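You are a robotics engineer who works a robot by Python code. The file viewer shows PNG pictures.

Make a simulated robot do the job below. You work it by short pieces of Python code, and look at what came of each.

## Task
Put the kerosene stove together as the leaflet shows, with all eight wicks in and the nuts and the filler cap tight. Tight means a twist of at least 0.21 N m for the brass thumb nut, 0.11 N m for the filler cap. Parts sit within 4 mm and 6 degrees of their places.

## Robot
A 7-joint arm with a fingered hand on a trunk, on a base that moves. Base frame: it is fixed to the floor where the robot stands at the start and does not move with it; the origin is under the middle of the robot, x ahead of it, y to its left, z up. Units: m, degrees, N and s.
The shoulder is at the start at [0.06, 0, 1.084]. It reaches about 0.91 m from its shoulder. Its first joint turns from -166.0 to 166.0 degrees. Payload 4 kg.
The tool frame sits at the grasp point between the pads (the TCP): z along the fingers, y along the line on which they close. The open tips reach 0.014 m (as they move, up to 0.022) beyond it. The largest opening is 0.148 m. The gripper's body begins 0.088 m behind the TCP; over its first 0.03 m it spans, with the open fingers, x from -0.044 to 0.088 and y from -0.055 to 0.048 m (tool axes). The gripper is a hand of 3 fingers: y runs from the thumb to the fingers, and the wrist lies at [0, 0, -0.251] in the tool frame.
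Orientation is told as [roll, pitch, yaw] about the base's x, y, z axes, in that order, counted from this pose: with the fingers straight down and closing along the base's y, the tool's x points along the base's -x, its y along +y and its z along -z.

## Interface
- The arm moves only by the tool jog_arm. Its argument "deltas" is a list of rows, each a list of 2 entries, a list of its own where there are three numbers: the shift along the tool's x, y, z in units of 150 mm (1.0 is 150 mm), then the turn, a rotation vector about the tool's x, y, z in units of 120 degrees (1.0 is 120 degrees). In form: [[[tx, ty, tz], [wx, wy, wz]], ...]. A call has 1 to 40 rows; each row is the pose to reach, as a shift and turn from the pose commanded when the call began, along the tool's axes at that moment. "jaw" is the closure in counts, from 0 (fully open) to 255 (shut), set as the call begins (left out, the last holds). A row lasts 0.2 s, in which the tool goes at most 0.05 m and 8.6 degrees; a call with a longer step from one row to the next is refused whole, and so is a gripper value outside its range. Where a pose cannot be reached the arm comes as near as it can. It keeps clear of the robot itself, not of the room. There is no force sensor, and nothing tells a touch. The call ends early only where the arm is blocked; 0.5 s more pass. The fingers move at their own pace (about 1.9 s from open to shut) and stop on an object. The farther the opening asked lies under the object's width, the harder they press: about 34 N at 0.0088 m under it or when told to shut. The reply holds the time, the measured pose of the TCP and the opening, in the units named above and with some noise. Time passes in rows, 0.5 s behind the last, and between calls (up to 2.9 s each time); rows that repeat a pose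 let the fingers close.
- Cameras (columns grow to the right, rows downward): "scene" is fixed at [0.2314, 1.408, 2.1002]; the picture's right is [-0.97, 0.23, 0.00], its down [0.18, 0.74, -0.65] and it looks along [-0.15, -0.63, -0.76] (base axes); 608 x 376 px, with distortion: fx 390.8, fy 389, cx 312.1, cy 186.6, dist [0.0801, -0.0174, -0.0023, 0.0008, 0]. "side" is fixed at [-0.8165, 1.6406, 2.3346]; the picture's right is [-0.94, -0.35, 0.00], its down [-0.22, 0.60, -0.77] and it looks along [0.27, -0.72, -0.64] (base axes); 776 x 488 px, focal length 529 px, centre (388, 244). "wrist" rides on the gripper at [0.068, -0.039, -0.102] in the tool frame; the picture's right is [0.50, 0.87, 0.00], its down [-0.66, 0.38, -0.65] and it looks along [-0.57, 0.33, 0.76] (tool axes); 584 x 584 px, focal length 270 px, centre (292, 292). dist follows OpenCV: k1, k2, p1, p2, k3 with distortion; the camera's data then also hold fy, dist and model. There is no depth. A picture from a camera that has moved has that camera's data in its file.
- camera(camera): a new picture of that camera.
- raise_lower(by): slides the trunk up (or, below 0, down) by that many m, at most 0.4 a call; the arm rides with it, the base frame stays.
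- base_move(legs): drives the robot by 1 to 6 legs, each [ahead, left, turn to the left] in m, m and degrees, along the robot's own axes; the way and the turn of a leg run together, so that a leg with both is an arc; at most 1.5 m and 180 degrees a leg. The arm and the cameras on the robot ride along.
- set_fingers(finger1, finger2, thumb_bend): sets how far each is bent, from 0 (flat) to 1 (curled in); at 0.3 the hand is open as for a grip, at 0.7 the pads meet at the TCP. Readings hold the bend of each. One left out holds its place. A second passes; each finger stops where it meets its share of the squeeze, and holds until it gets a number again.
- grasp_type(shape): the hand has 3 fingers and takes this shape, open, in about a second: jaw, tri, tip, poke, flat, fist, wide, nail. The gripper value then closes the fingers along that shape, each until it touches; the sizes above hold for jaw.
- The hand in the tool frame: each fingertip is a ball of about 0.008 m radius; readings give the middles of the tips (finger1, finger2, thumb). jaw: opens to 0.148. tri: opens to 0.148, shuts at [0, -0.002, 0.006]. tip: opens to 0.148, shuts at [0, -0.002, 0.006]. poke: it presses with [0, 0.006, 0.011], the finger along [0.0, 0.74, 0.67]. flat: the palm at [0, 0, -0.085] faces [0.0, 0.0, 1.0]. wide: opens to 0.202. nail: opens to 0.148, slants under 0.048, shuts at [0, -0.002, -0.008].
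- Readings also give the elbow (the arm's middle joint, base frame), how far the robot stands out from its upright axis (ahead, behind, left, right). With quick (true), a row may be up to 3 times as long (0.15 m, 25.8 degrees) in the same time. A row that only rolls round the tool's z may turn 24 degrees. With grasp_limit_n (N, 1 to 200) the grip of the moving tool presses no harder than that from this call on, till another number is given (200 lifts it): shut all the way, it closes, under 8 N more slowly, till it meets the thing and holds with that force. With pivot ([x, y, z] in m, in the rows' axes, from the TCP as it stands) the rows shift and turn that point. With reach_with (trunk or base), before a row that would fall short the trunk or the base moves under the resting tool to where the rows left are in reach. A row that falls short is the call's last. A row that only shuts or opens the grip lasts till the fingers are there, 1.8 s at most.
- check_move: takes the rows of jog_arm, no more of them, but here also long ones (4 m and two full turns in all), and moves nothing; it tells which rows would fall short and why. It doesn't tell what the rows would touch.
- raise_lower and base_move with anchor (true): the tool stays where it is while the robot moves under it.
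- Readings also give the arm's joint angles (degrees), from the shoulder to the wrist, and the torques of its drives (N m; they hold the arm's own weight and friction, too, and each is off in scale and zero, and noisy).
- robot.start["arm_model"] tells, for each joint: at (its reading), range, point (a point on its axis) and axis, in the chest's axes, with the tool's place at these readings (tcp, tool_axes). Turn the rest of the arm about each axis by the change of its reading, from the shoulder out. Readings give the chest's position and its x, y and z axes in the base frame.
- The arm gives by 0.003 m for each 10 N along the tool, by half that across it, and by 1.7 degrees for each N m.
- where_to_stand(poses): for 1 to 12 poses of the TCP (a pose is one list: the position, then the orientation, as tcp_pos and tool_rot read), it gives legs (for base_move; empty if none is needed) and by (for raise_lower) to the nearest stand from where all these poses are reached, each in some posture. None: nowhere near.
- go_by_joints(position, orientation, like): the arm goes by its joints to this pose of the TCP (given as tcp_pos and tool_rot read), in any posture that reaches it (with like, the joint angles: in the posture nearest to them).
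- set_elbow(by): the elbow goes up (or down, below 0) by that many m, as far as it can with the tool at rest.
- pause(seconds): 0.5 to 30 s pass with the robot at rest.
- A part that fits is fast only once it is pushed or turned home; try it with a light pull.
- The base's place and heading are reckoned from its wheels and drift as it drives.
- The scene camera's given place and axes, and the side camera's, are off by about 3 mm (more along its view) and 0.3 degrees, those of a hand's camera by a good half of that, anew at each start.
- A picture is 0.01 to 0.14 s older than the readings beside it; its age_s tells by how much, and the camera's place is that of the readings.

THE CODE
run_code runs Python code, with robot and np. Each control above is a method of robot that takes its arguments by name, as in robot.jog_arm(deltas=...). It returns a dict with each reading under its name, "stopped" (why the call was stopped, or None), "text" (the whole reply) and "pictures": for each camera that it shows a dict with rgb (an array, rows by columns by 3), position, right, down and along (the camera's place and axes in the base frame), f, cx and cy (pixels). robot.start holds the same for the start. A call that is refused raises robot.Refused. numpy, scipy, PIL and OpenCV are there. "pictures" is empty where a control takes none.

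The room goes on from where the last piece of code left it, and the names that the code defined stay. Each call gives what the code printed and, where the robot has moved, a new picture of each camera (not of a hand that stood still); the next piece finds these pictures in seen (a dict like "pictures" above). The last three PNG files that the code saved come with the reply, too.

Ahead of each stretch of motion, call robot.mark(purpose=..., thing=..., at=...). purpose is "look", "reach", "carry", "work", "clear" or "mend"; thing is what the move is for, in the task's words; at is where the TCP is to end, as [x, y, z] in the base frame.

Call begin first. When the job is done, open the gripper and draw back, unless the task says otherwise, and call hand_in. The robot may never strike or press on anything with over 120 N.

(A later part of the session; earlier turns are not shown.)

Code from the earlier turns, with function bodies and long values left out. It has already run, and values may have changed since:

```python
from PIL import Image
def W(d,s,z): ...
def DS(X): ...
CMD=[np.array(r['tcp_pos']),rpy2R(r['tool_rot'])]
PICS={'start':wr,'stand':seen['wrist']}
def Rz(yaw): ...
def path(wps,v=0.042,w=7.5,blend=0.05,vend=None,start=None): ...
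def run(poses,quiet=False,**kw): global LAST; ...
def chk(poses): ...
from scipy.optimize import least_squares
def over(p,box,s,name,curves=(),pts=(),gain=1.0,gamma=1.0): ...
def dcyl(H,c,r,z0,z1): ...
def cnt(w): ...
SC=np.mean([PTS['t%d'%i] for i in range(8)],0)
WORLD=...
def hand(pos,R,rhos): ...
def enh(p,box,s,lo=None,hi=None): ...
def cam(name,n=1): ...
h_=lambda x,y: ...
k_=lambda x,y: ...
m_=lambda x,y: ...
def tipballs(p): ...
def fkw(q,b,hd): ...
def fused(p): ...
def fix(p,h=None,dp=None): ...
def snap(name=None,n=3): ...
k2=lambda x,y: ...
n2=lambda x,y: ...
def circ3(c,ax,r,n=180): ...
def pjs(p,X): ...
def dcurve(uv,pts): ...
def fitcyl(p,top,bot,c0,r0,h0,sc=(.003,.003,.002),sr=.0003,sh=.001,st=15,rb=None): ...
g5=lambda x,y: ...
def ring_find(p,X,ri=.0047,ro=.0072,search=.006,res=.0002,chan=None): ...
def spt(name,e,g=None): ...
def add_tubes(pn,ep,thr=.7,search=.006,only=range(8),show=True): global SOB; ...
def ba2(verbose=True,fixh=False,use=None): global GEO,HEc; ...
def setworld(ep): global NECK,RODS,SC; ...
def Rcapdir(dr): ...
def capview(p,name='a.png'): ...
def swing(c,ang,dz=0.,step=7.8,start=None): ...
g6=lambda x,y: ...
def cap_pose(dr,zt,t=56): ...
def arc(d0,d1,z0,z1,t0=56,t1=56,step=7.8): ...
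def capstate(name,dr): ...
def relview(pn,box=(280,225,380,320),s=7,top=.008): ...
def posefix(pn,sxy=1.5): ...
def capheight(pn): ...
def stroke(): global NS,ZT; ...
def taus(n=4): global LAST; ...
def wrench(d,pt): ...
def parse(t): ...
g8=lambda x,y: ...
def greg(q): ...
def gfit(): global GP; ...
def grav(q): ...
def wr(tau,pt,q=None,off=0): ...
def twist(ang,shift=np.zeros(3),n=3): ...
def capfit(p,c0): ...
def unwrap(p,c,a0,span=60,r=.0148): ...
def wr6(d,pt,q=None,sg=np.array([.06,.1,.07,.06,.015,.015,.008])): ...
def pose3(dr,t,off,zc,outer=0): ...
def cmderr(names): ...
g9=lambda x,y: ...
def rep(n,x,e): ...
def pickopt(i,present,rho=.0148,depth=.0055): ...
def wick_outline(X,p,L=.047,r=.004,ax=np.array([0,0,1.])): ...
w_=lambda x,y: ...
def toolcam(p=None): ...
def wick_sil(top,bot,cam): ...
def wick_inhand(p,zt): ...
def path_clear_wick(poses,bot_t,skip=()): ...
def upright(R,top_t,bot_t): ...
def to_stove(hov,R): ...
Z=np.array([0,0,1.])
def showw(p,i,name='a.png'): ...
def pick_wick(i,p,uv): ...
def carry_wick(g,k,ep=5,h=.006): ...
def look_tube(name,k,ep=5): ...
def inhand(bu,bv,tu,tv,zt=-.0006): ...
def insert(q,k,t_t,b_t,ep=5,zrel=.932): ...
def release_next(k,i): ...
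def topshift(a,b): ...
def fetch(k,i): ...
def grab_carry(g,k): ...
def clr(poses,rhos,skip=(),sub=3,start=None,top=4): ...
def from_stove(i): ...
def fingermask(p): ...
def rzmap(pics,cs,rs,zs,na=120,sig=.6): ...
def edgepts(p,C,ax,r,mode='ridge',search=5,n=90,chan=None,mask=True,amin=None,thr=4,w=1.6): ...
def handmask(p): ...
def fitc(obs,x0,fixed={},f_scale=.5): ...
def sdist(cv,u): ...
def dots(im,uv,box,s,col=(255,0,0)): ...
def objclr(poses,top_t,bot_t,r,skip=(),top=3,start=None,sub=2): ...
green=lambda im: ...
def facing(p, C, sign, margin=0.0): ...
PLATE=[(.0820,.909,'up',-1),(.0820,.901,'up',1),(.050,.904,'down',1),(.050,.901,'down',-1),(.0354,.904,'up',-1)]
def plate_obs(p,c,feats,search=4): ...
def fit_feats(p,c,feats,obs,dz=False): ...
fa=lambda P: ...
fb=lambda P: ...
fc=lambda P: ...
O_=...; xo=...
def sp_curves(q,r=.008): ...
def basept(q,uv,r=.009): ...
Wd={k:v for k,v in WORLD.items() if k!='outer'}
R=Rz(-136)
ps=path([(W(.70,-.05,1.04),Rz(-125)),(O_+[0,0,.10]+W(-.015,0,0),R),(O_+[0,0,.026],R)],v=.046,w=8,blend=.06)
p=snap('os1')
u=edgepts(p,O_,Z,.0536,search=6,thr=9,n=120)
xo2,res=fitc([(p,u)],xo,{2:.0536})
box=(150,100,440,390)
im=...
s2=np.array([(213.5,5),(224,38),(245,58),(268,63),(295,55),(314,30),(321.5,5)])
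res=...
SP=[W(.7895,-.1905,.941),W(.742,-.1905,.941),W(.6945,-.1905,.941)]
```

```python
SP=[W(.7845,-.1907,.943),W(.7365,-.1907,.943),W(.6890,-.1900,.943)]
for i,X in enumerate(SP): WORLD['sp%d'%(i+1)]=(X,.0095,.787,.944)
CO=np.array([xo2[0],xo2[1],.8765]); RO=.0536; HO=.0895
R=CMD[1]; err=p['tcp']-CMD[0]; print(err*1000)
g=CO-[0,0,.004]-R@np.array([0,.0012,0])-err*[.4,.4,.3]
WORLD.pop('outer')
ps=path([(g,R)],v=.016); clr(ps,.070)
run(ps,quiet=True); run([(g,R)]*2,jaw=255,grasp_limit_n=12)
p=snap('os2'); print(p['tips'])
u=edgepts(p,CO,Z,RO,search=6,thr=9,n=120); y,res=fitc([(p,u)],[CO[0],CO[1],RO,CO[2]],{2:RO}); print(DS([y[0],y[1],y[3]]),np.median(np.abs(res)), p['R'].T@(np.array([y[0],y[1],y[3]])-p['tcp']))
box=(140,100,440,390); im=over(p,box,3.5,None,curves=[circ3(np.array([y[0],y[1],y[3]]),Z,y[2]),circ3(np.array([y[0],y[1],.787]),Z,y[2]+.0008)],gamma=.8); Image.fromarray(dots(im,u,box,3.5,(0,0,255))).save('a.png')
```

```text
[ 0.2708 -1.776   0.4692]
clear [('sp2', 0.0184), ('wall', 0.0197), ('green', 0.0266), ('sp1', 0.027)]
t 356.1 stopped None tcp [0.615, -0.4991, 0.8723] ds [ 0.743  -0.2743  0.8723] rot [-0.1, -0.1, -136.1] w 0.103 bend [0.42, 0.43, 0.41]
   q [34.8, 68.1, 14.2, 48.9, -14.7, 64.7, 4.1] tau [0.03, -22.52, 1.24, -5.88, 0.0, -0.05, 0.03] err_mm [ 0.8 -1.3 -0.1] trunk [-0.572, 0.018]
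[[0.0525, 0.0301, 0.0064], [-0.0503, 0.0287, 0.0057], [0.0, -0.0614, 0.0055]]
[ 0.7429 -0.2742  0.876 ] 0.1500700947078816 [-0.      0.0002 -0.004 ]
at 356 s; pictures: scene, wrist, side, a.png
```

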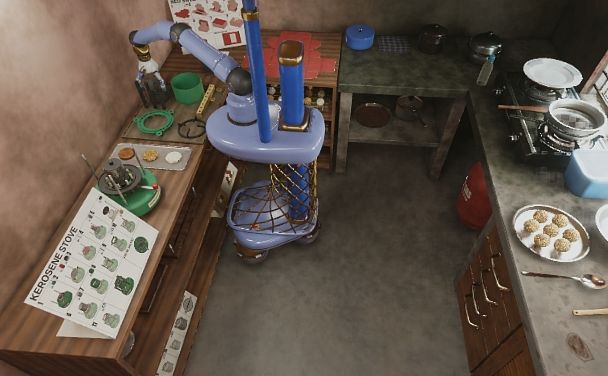

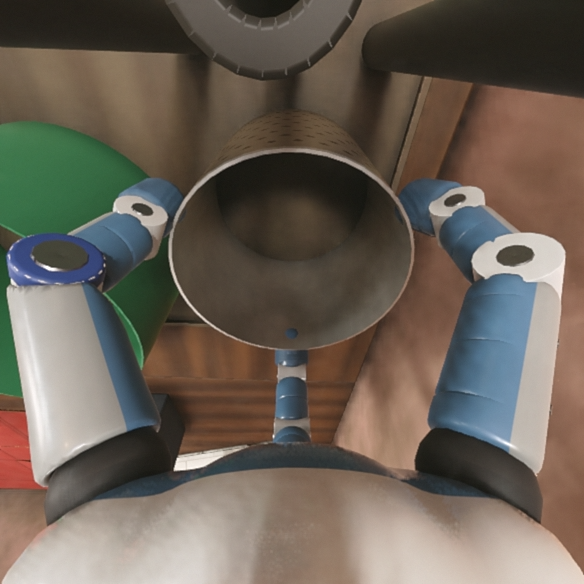

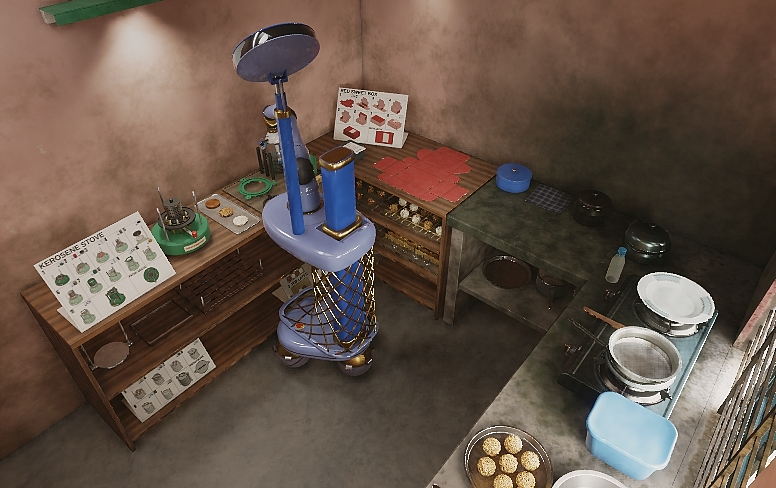

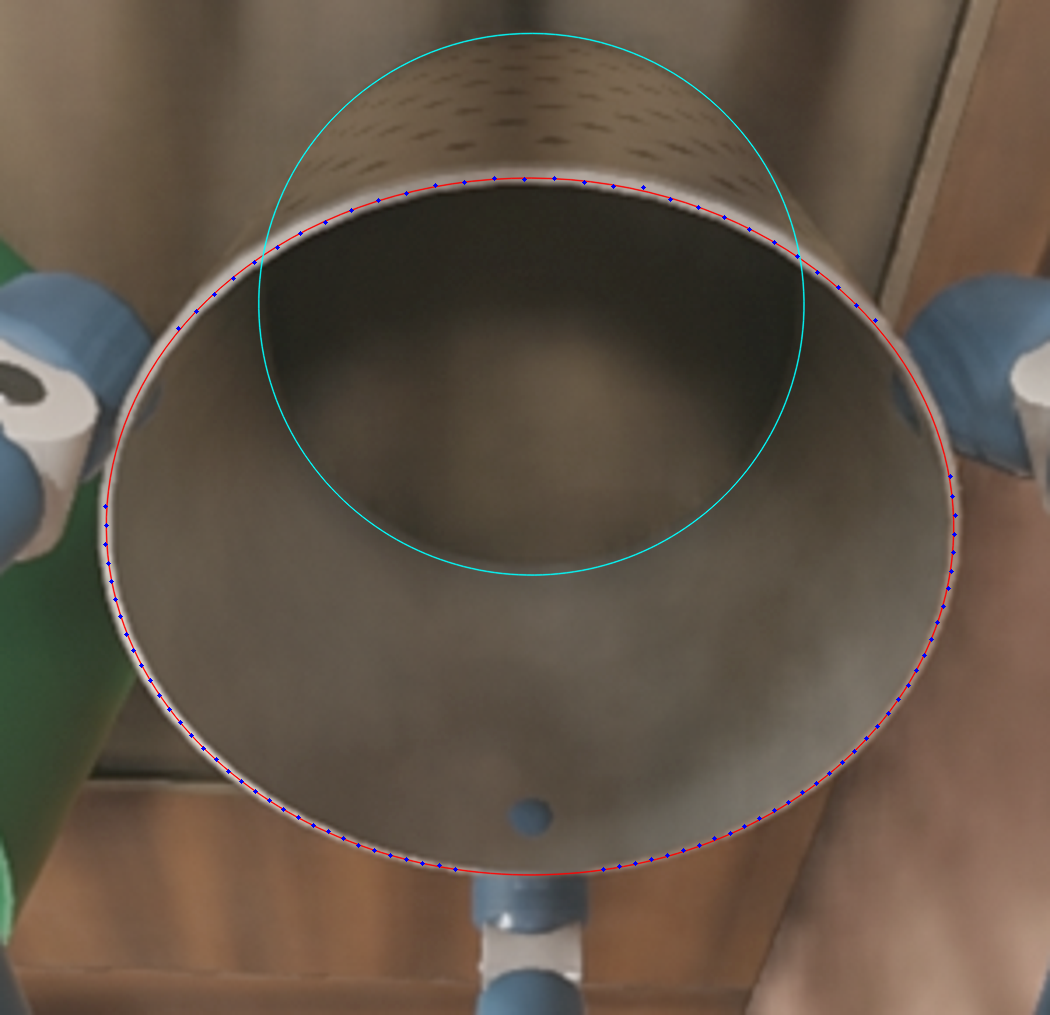

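```python
top_o=p['R'].T@(np.array([y[0],y[1],y[3]])-p['tcp']); bot_o=top_o+p['R'].T@np.array([0,0,-HO])
R0=CMD[1]; R=upright(Rz(-128),top_o,bot_o)
CC=W(.6306,.4129,0)
hov=np.r_[CC[:2],.928]-R@bot_o
wps=[(g+[0,0,.115],R0),(W(.70,-.262,1.06),R0),(W(.66,0,1.11),R),(W(.635,.30,1.135),R),(np.r_[hov[:2],1.135],R),(hov,R)]
ps=[(g+[0,0,.005],R0)]+path(wps,v=.046,w=8,blend=.035,start=(g+[0,0,.005],R0))
a=clr(ps,.061); b=objclr(ps,top_o,bot_o,.0545,top=5); chk(ps); print(len(ps))
```

```text
clear [('sp2', 0.02), ('spreader', 0.0233), ('inner', 0.0247), ('wall', 0.0254)]
obj clear [('wicks', 0.008), ('sp2', 0.0146), ('sp3', 0.0178), ('plate', 0.019), ('inner', 0.0201)]
every row is in reach
fingertips at the last pose, as now bent (base frame): [[0.786, 0.209, 1.008], [0.722, 0.129, 1.008], [0.682, 0.224, 1.008]]
24
at 356 s; pictures: scene, wrist, side
```

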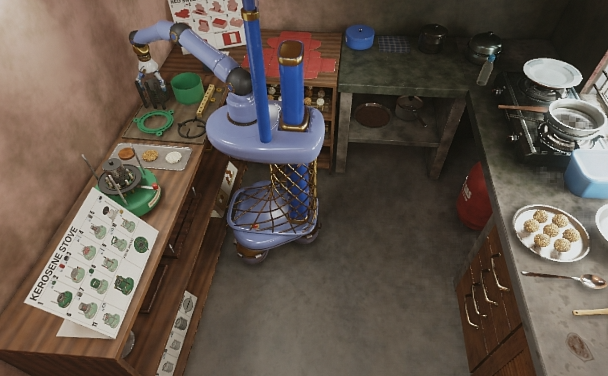

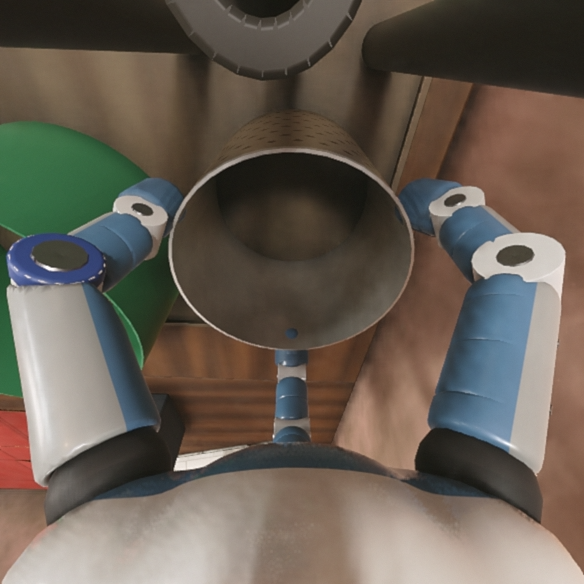

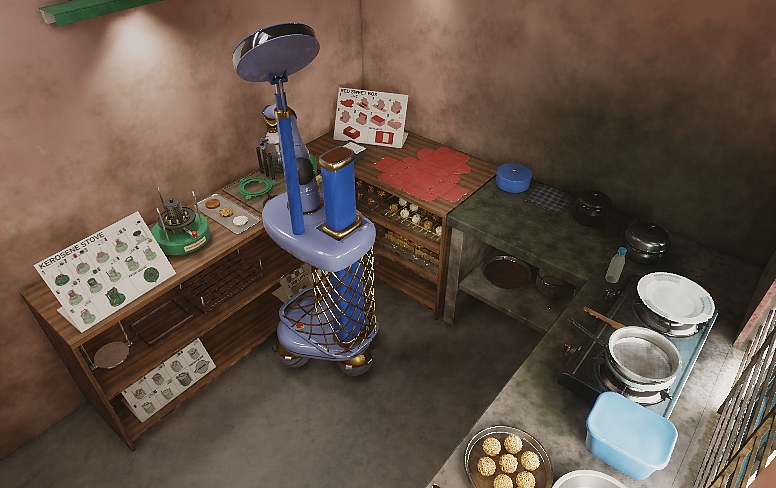

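```python
wps=[(g+[0,0,.115]+W(0,-.003,0),R0),(W(.70,-.275,1.08),R0),(W(.66,0,1.12),R),(W(.635,.30,1.135),R),(np.r_[hov[:2],1.135],R),(hov,R)]
ps=[(g+[0,0,.005],R0)]+path(wps,v=.044,w=8,blend=.035,start=(g+[0,0,.005],R0))
a=clr(ps,.061); b=objclr(ps,top_o,bot_o,.0545,top=5,skip=('wicks',)); assert min(a,b)>.015
robot.mark(purpose='carry',thing='outer sleeve',at=(hov-[0,0,.024]).tolist())
run(ps)
p=snap('os3')
Tp=p['tcp']+p['R']@top_o; Bt=p['tcp']+p['R']@bot_o; ax=(Tp-Bt)/HO
ob=plate_obs(p,SC,PLATE[:1],search=5); c,res=fit_feats(p,SC,PLATE[:1],ob,dz=True); print('plate',DS(c),len(ob[0]),np.median(np.abs(res)),'foot',DS(Bt))
box=(150,30,440,360)
cur=[circ3(Tp,ax,RO),circ3(Bt,ax,RO+.0008)]+[circ3(np.r_[c[:2],z+c[2]],Z,r) for r,z in[(.0555,.909),(.0816,.909)]]
over(p,box,3.5,'a.png',curves=cur,gamma=.8); over(p,box,3.5,'b.png',gamma=.8)
```

```text
clear [('sp2', 0.02), ('spreader', 0.0233), ('inner', 0.0247), ('wall', 0.0254)]
obj clear [('plate', 0.019), ('sp2', 0.0191), ('inner', 0.0201), ('spreader', 0.0201), ('green', 0.0228)]
t 361.7 stopped None tcp [0.7296, 0.1855, 1.014] ds [0.6309 0.4107 1.014 ] rot [-0.4, -0.2, -128.1] w 0.1017 bend [0.42, 0.43, 0.43]
   q [-26.2, 48.2, 27.4, 65.5, -20.9, 71.4, 71.6] tau [0.53, -20.1, 2.88, -6.07, 0.1, -0.1, -0.02] err_mm [-0.2 -2.3  0.5] trunk [-0.572, 0.018]
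plate [0.63   0.4124 0.0002] 56 0.10671102485121589 foot [0.6315 0.4101 0.9283]
at 362 s; pictures: scene, wrist, side, a.png, b.png
```

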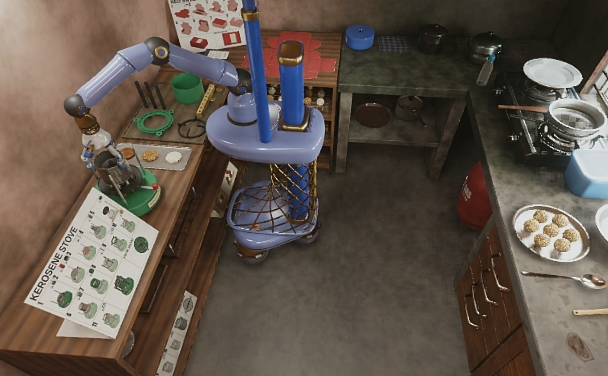

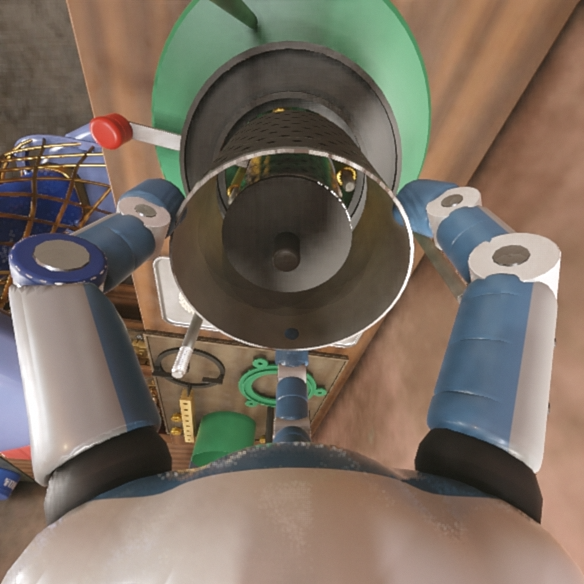

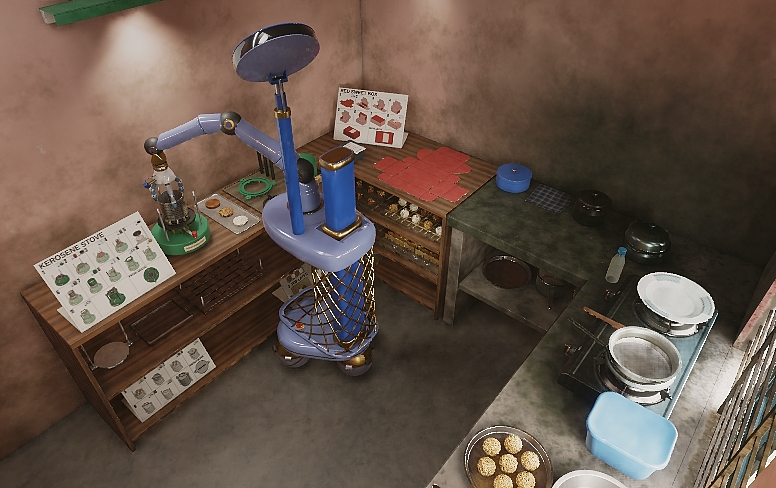

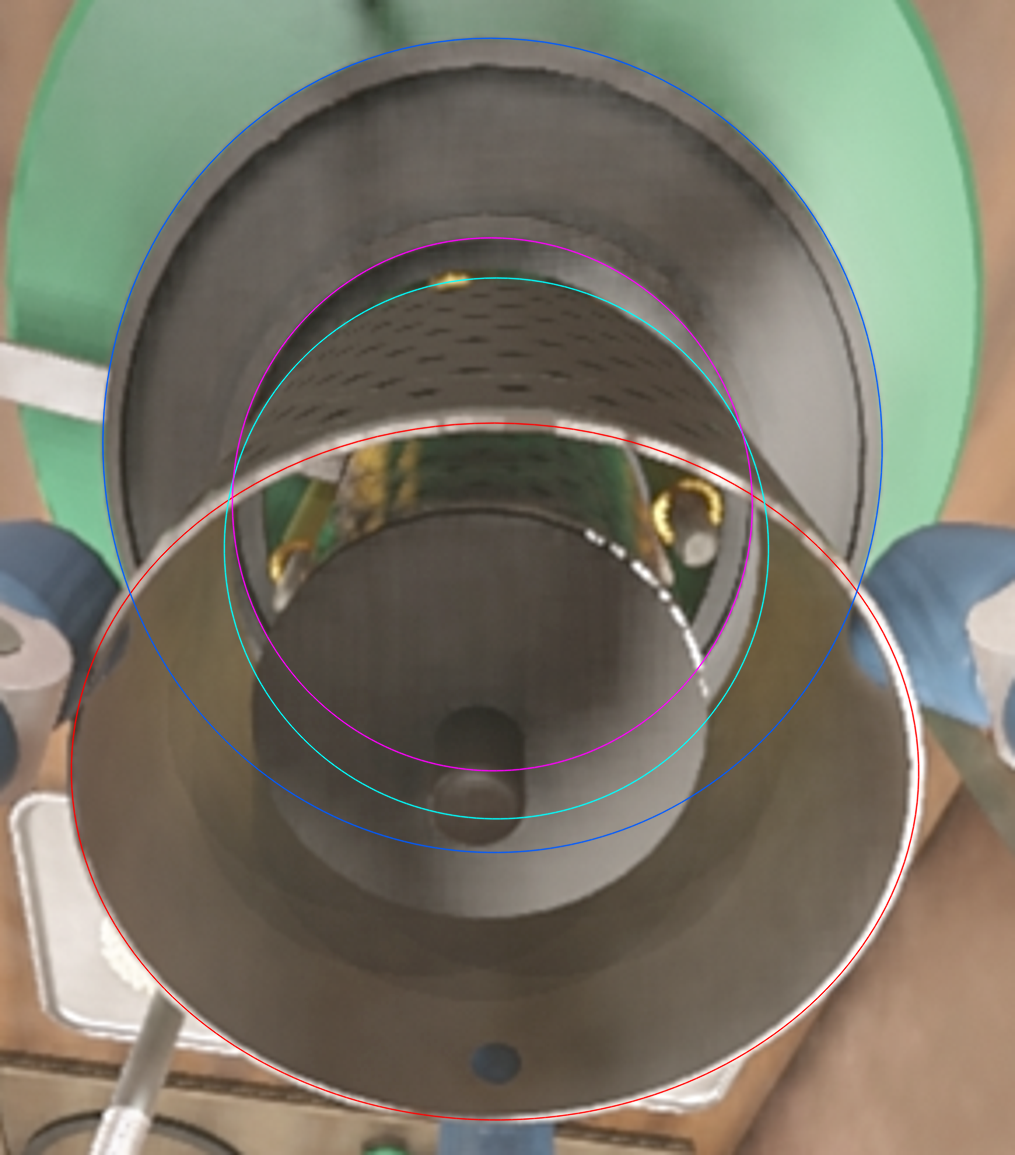

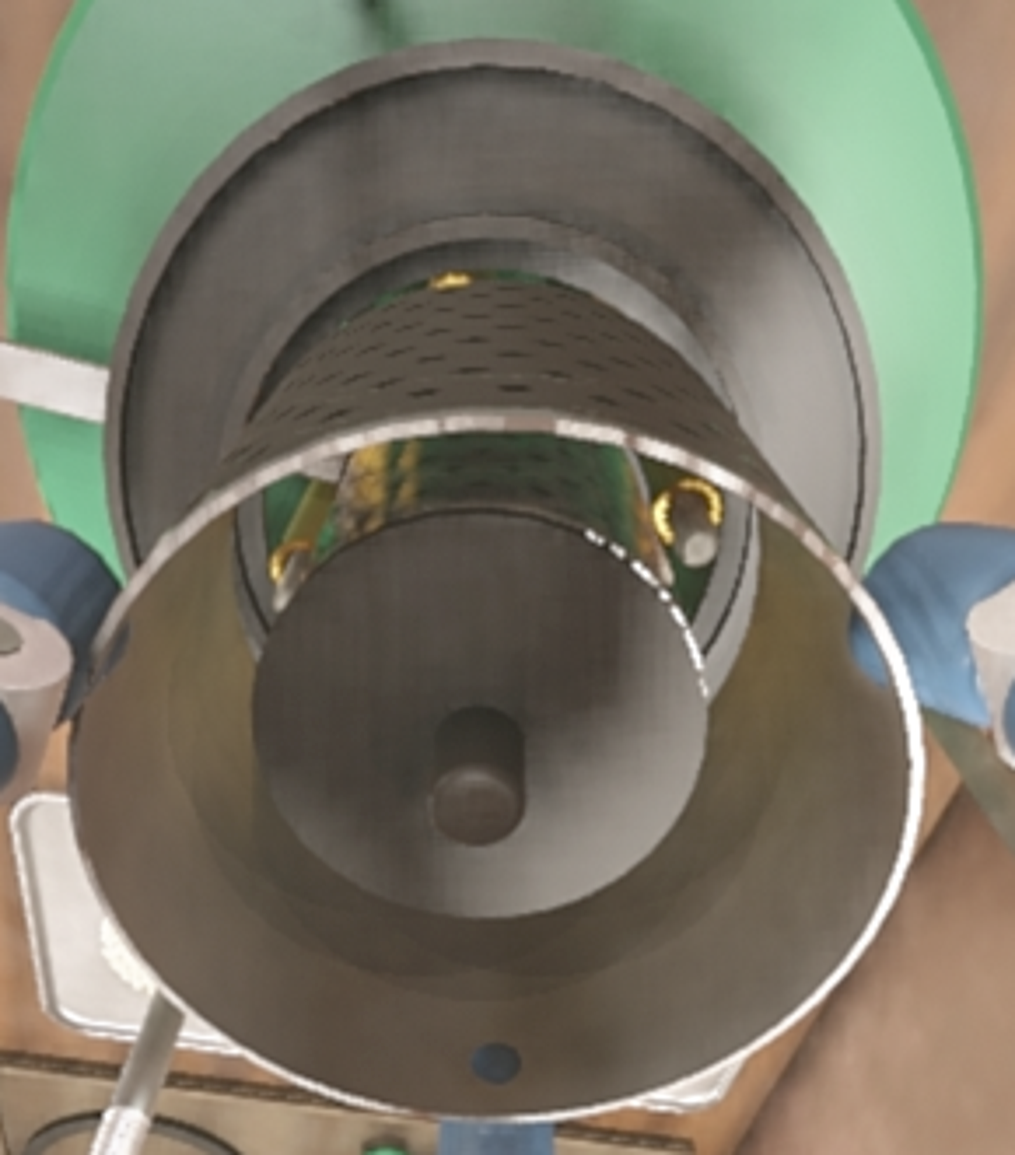

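```python
def seat_step(p,c,foot,zf,fr=(.15,.45,.75,.93,1),k=.35):
    e=p['tcp']-CMD[0]; sh=np.r_[c[:2]-foot[:2],zf+c[2]-foot[2]]; print('shift',(DS(sh)*1000).round(1),'err',(DS(e)*1000).round(1))
    R=CMD[1]; c1=CMD[0]+sh*[1,1,0]+e*[k,k,0]; dz=sh[2]+k*e[2]
    return run([(c1+[0,0,dz*f],R) for f in fr])
def meas_sleeve(name,top_t,bot_t,r,box=(170,70,410,280),ridge=.0555):
    p=snap(name); Tp=p['tcp']+p['R']@top_t; Bt=p['tcp']+p['R']@bot_t; ax=(Tp-Bt)/np.linalg.norm(Tp-Bt)
    ob=plate_obs(p,SC,PLATE[:1],search=5); c,res=fit_feats(p,SC,PLATE[:1],ob,dz=True); print('plate',DS(c),len(ob[0]),np.median(np.abs(res)).round(2),'foot-plate',(DS(Bt-c)*1000).round(1),'tilt',np.degrees(DS(ax)[:2]).round(2))
    cur=[circ3(Tp,ax,r),circ3(Bt,ax,r+.0008)]+[circ3(np.r_[c[:2],z+c[2]],Z,r_) for r_,z in[(ridge,.909)]]
    s=1000/(box[2]-box[0]); over(p,box,s,'a.png',curves=cur,gamma=.7); over(p,box,s,'b.png',gamma=.7)
    return p,c,Bt
seat_step(p,c,Bt,.912)
p,c,Bt=meas_sleeve('os4',top_o,bot_o,RO)
```

```text
shift [ -1.5   2.3 -16.1] err [ 1.2 -2.6  0.3]
t 363.2 stopped None tcp [0.7294, 0.1881, 0.9968] ds [0.6299 0.4131 0.9968] rot [-0.4, -0.2, -128.1] w 0.1017 bend [0.42, 0.43, 0.43]
   q [-25.5, 49.4, 28.8, 66.9, -22.7, 69.4, 72.9] tau [-0.06, -19.67, 2.7, -5.88, 0.07, 0.01, -0.01] err_mm [ 0.1 -1.4 -0.8] trunk [-0.572, 0.018]
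plate [ 0.6306  0.4126 -0.0003] 47 0.1 foot-plate [ -0.2  -0.6 912.1] tilt [0.2  0.06]
at 363 s; pictures: scene, wrist, side, a.png, b.png
```

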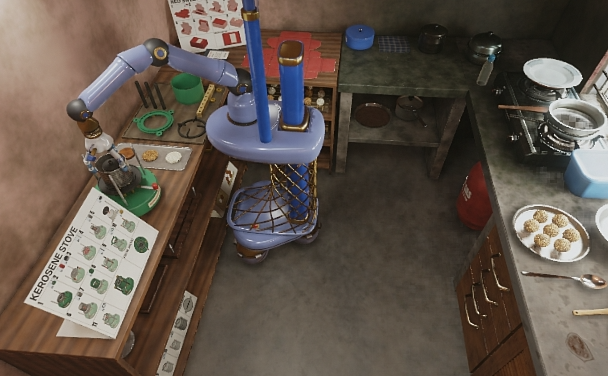

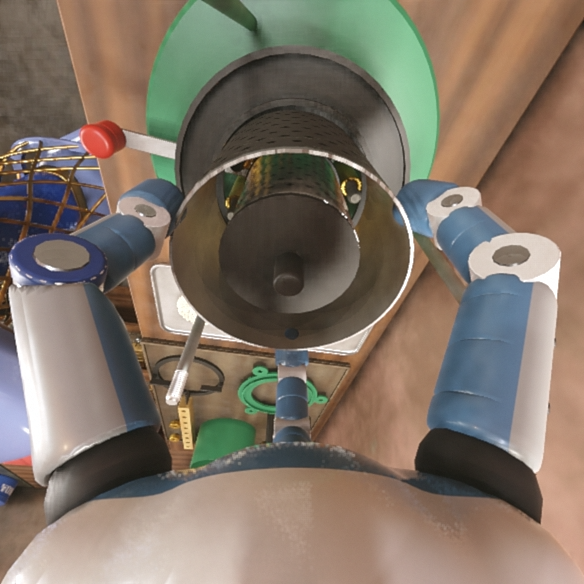

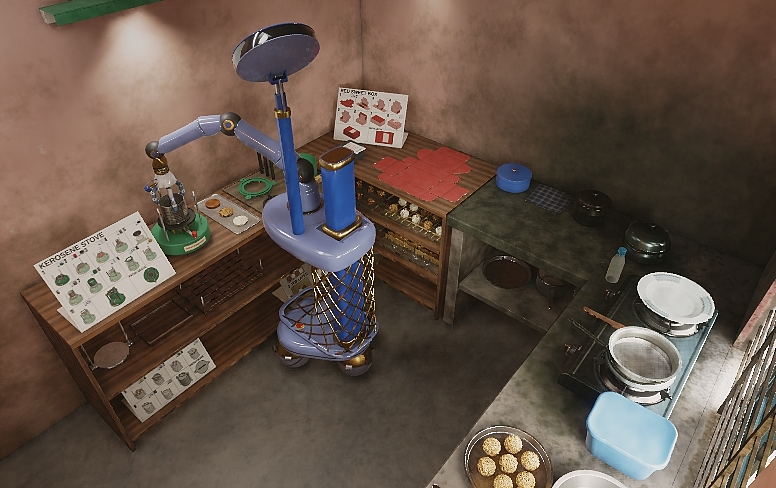

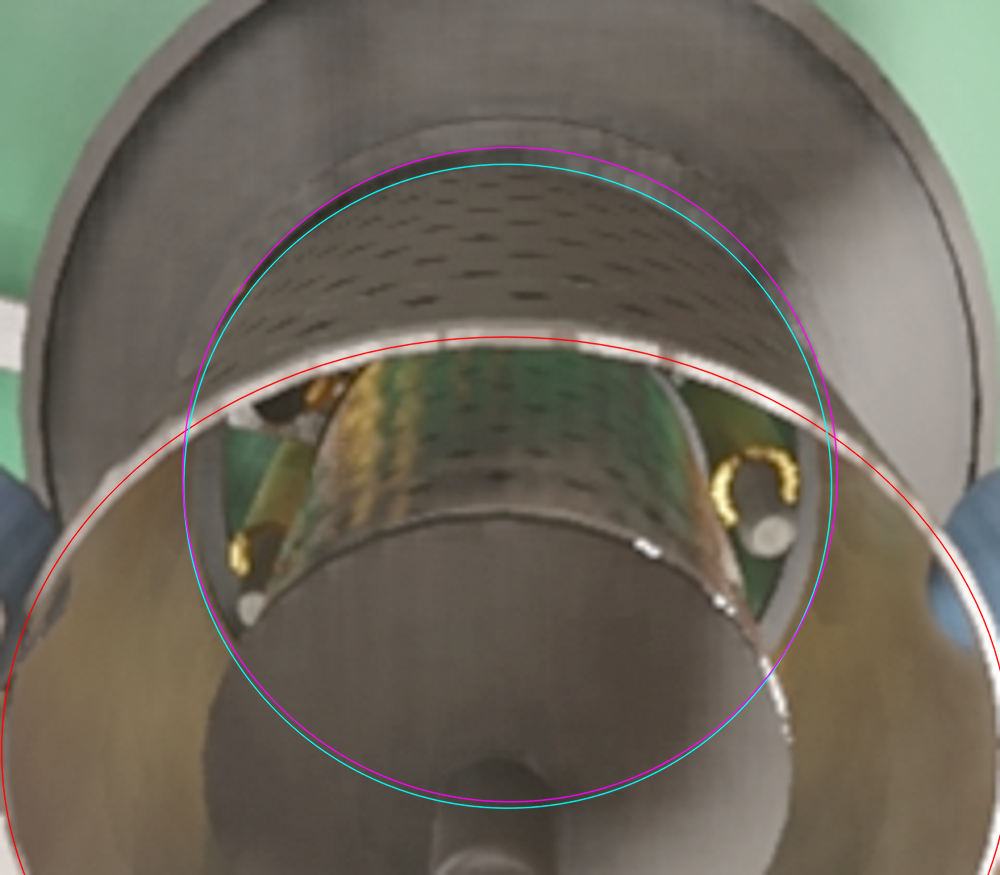

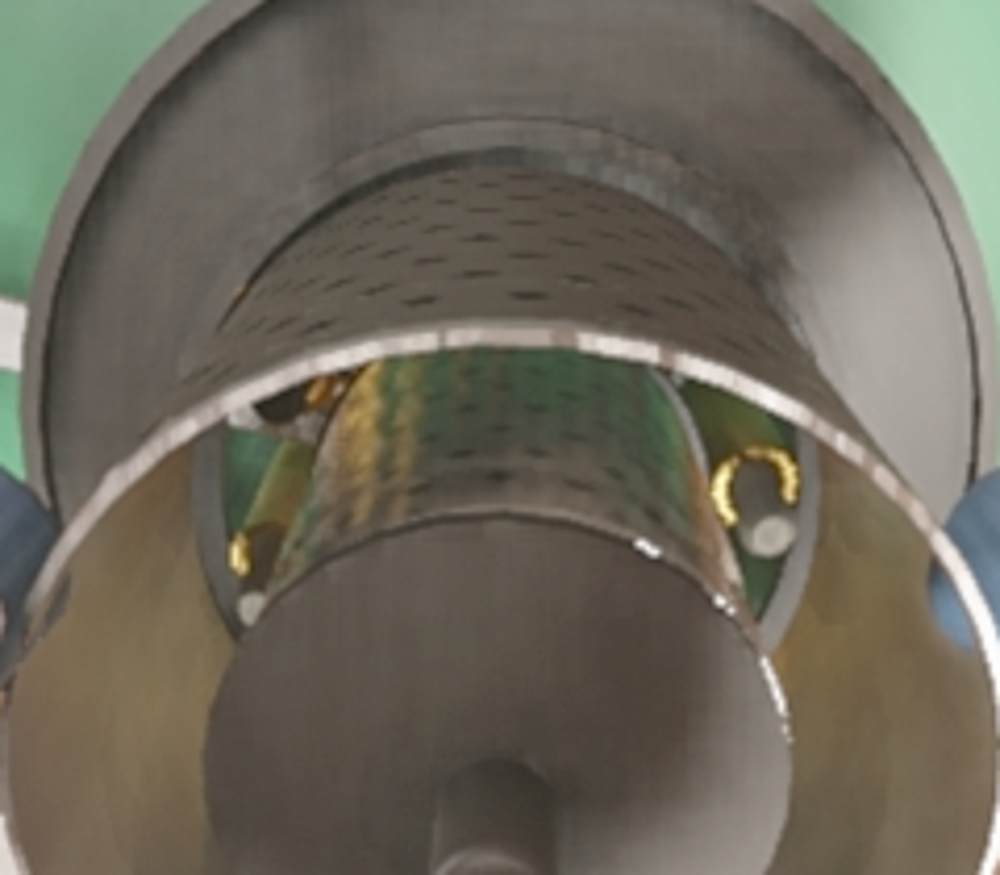

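```python
seat_step(p,c,Bt+W(0,-.0002,0),.9042,fr=(.1,.4,.75,1),k=.2)
p,c,Bt=meas_sleeve('os5',top_o,bot_o,RO)
```

```text
shift [ 0.2  0.8 -7.9] err [ 1.1 -2.2 -0.3]
t 364.3 stopped None tcp [0.7302, 0.1884, 0.9887] ds [0.6305 0.4137 0.9887] rot [-0.4, -0.1, -128.1] w 0.1018 bend [0.43, 0.43, 0.43]
   q [-25.7, 50.0, 28.5, 67.2, -22.8, 68.4, 73.0] tau [-0.05, -19.77, 2.8, -5.7, 0.08, -0.11, 0.02] err_mm [ 0.4 -1.3 -0.9] trunk [-0.572, 0.018]
plate [0.6304 0.4129 0.0001] 48 0.12 foot-plate [  0.1   0.4 903.6] tilt [0.19 0.02]
at 364 s; pictures: scene, wrist, side, a.png, b.png
```

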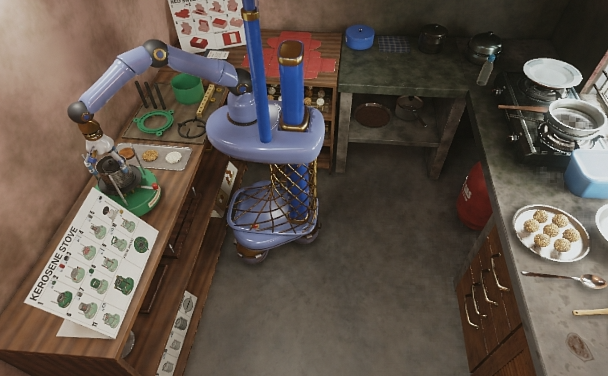

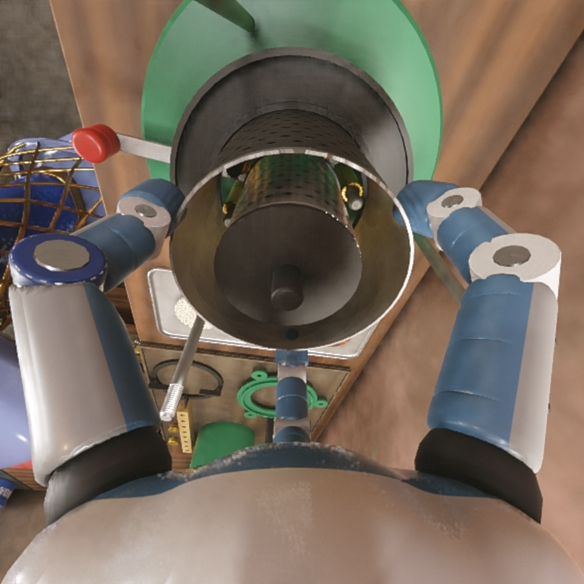

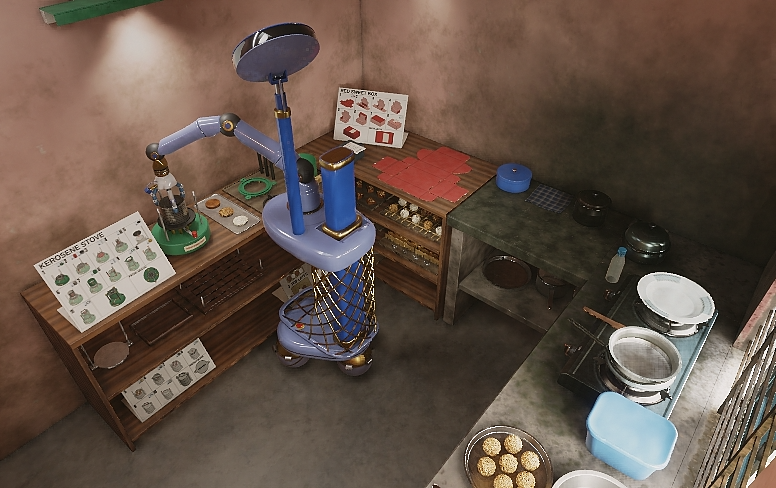

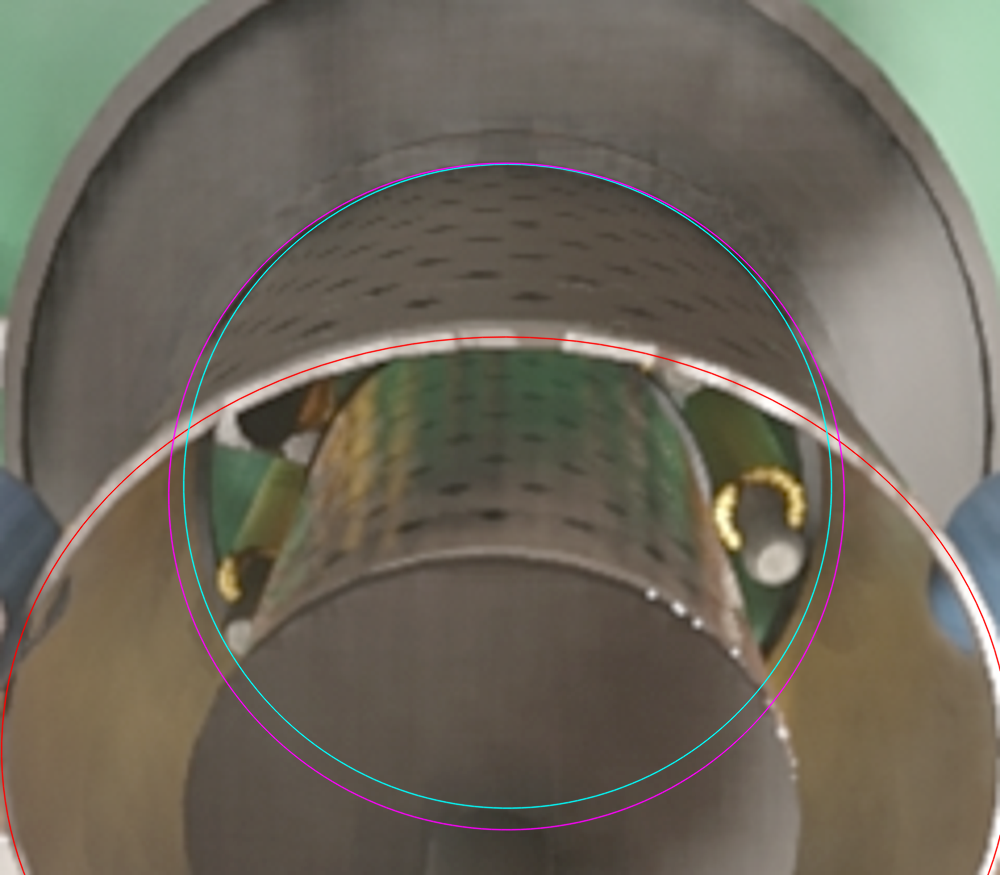

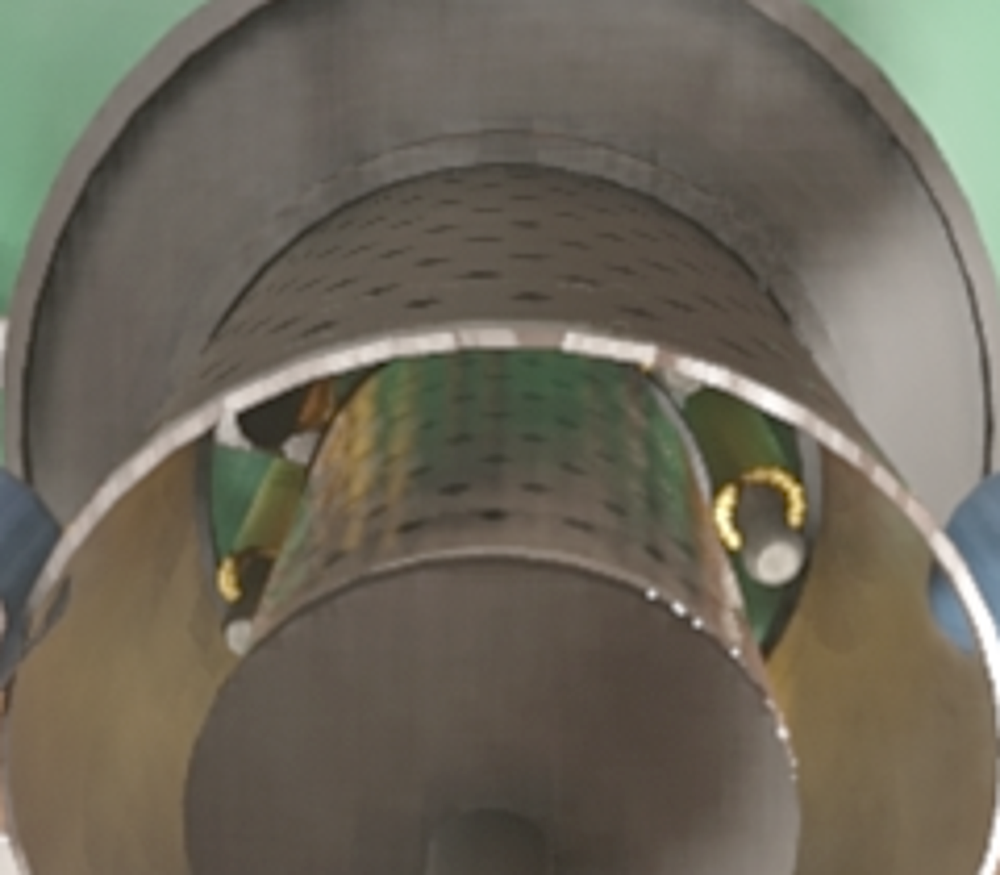

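```python
robot.mark(purpose='clear',thing='outer sleeve',at=(CMD[0]+[0,0,.06]).tolist())
r=robot.grasp_type(shape='wide'); LAST=r; print(r['text'])
p=snap('os6')
C0=np.r_[c[:2],.904+HO]
u=edgepts(p,C0,Z,RO,search=5,thr=8,n=120,mask=False); y,res=fitc([(p,u)],[C0[0],C0[1],RO,C0[2]],{2:RO}); print('rim',DS([y[0],y[1],y[3]]),np.median(np.abs(res)),len(u))
ob=plate_obs(p,SC,PLATE[:1]); c,res=fit_feats(p,SC,PLATE[:1],ob,dz=True); print('plate',DS(c),'rim-plate',(DS(np.array([y[0],y[1],y[3]])-c)*1000).round(1))
def fit_tilt(p,u,C,r):
    def f(x):
        ax=np.array([x[3],x[4],1000.]); ax/=np.linalg.norm(ax); return sdist(pjs(p,circ3(C+x[:3]/1000,ax,r,240)),u)
    s=least_squares(f,np.zeros(5),loss='cauchy',f_scale=.4); ax=np.array([s.x[3],s.x[4],1000.]); ax/=np.linalg.norm(ax)
    print('centre',DS(C+s.x[:3]/1000),'tilt',np.degrees(DS(ax)[:2]).round(2),'res',np.median(np.abs(s.fun)).round(2)); return C+s.x[:3]/1000,ax
fit_tilt(p,u,C0,RO)
```

```text
clock: 365.2
tcp_pos: [0.7301, 0.1883, 0.989]
tool_rot: [-0.4, -0.1, -128.1]
width: 0.1653
shape: wide
bend: [0.07, 0.09, 0.32]
fingertips: [[0.0938, 0.0542, -0.0098], [-0.0917, 0.0528, -0.0087], [-0.0005, -0.103, -0.0072]]
joint angles: [-25.7, 50.0, 28.5, 67.2, -22.8, 68.5, 73.0]
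joint torques: [-0.03, -18.96, 2.68, -5.64, 0.01, -0.07, 0.03]
elbow: [0.4684, 0.0174, 1.3302]
trunk travel left (down, up): [-0.572, 0.018]
robot x, y, heading: [0.1372, -0.007, -19.0]
stands out: [0.593, 0.331, 0.487, 0.311]
chest position: [0.1367, -0.0107, 1.137]
chest axes: [[0.9458, -0.3249, -0.0001], [0.3249, 0.9458, -0.0002], [0.0001, 0.0001, 1.0]]
rim [0.6305 0.4128 0.9929] 0.37994522582145496 117
plate [0.6304 0.4128 0.    ] rim-plate [  0.1  -0.1 992.8]
centre [0.6305 0.413  0.9937] tilt [ 1.11 -0.04] res 0.35
at 365 s; pictures: scene, wrist, side
```

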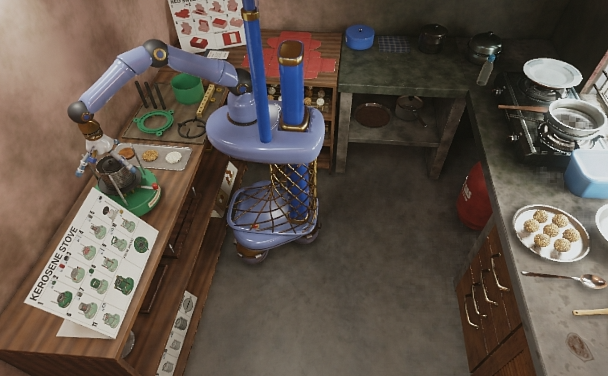

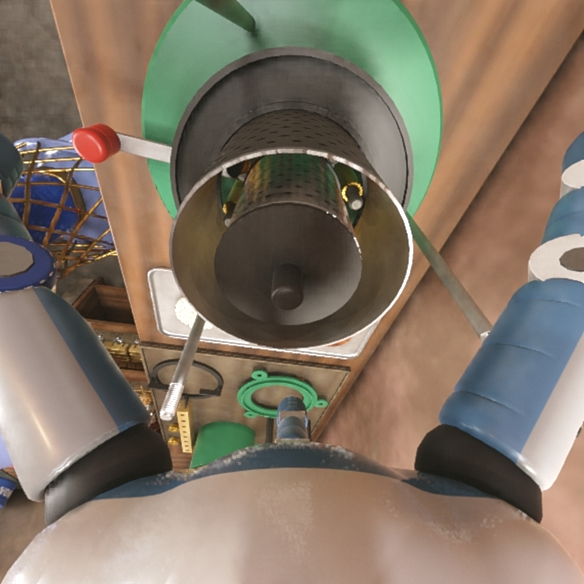

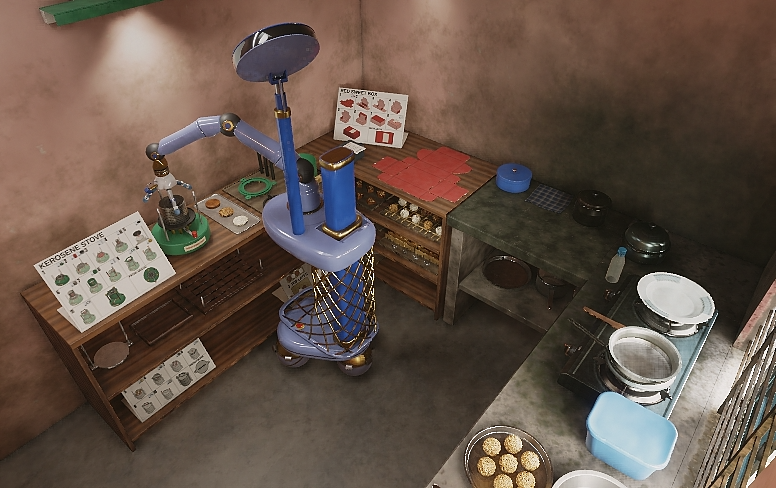

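```python
WORLD['outer']=(SC.copy(),.0545,.904,.9937); WORLD.pop('wicks')
G0=np.r_[WORLD['green'][0][:2],.8797]; rg=.0772
for it in range(2):
    obs=[]
    for n in ['w3a','w3b','w4a','w5a','w2a','w1a','w6a','w8a','is1','is2','os1','os2']:
        q=fix(PICS[n]); u=edgepts(q,G0,Z,rg,search=4-it,thr=5,n=160,w=1.2)
        if len(u): obs.append((q,u))
    xg,res=fitc(obs,[G0[0],G0[1],rg,G0[2]]); print(DS([xg[0],xg[1],xg[3]]),xg[2],np.median(np.abs(res)),[len(u) for _,u in obs]); G0=np.array([xg[0],xg[1],xg[3]]); rg=xg[2]
WORLD['green']=(G0.copy(),rg+.0006,.787,G0[2])
WORLD['rack']=(W(.486,-.26,0),.001,.787,.815)
Wd={k:v for k,v in WORLD.items() if k not in('green','rack')}
for y in np.arange(-170,-80,10.):
    H=hand(G0-[0,0,.004],Rz(y),.098); a=min((dcyl(H,*v),k) for k,v in Wd.items())
    H=hand(np.r_[SC[:2],.904+.093-.004],Rz(y),.098); b=min((dcyl(H,*v),k) for k,v in Wd.items() if k[:3]=='rod')
    print(y,a[1],round(a[0],4),b[1],round(b[0],4))
H=hand(np.zeros(3),np.eye(3),.098); print(np.c_[np.hypot(H[:27,0],H[:27,1]),H[:27,2]].round(3)[8::3].tolist())
r=robot.camera(camera='scene'); print({k:r[k] for k in r if k in('fingertips','bend','width')})
```

```text
[ 0.5874 -0.31    0.8818] 0.0759656361643449 0.5972548981146159 [91, 61, 74, 61, 73, 40, 76, 44, 62, 49, 3, 5]
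[ 0.5872 -0.31    0.8819] 0.07587676179986973 0.5931019409867561 [91, 63, 74, 61, 73, 49, 74, 44, 60, 51, 39, 9]
-170.0 sp3 0.0619 rodB -0.0091
-160.0 sp3 0.0677 rodB 0.0075
-150.0 sp3 0.0723 rodA 0.0229
-140.0 sp3 0.0587 rodA 0.0373
-130.0 sp3 0.0489 rodB 0.0509
-120.0 sp3 0.0447 rodB 0.0596
-110.0 sp3 0.0476 rodB 0.0589
-100.0 sp3 0.0567 rodC 0.0583
-90.0 sp3 0.0697 rodC 0.0456
[[0.057, -0.064], [0.064, -0.052], [0.07, -0.041], [0.077, -0.03], [0.083, -0.02], [0.089, -0.01], [0.095, 0.0]]
{}
at 365 s; pictures: none, as the robot has not moved
```

```python
WORLD.pop('rack')
R=Rz(-124); c0=CMD[0].copy()
ps=path([(np.r_[c0[:2],1.075],CMD[1]),(W(.61,.2,1.07),R),(G0+[0,0,.10]+W(0,.03,0),R),(G0+[0,0,.022],R)],v=.046,w=8,blend=.04)
assert clr(ps,.10)>.008
robot.mark(purpose='reach',thing='green shield',at=(G0-[0,0,.004]).tolist())
run(ps,jaw=38)
p=snap('gs1'); print(p['tips'])
u=edgepts(p,G0,Z,rg,search=6,thr=5,n=160,w=1.2); xg2,res=fitc([(p,u)],xg,{2:rg}); print(DS([xg2[0],xg2[1],xg2[3]]),np.median(np.abs(res)),len(u))
box=(0,0,584,460); im=over(p,box,2,None,curves=[circ3(np.array([xg2[0],xg2[1],xg2[3]]),Z,xg2[2]),circ3(np.array([xg2[0],xg2[1],.787]),Z,xg2[2]+.0006)]); Image.fromarray(dots(im,u,box,2,(0,0,255))).save('a.png')
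```

```text
clear [('green', 0.0194), ('outer', 0.0234), ('sp3', 0.0279), ('spreader', 0.0419)]
t 369.9 stopped None tcp [0.4564, -0.4837, 0.9048] ds [ 0.5879 -0.3108  0.9048] rot [-0.2, 0.0, -123.9] w 0.1707 bend [0.21, 0.2, 0.16]
   q [51.9, 46.2, 16.1, 88.1, -15.7, 48.1, -14.9] tau [0.61, -17.48, 1.96, -4.99, 0.07, -0.09, -0.01] err_mm [ 0.4 -1.   0.9] trunk [-0.572, 0.018]
[[0.0807, 0.0457, -0.0012], [-0.0816, 0.0466, -0.0015], [0.0, -0.0938, -0.001]]
[ 0.5877 -0.31    0.8822] 0.20974073137633398 128
at 370 s; pictures: scene, wrist, side, a.png
```

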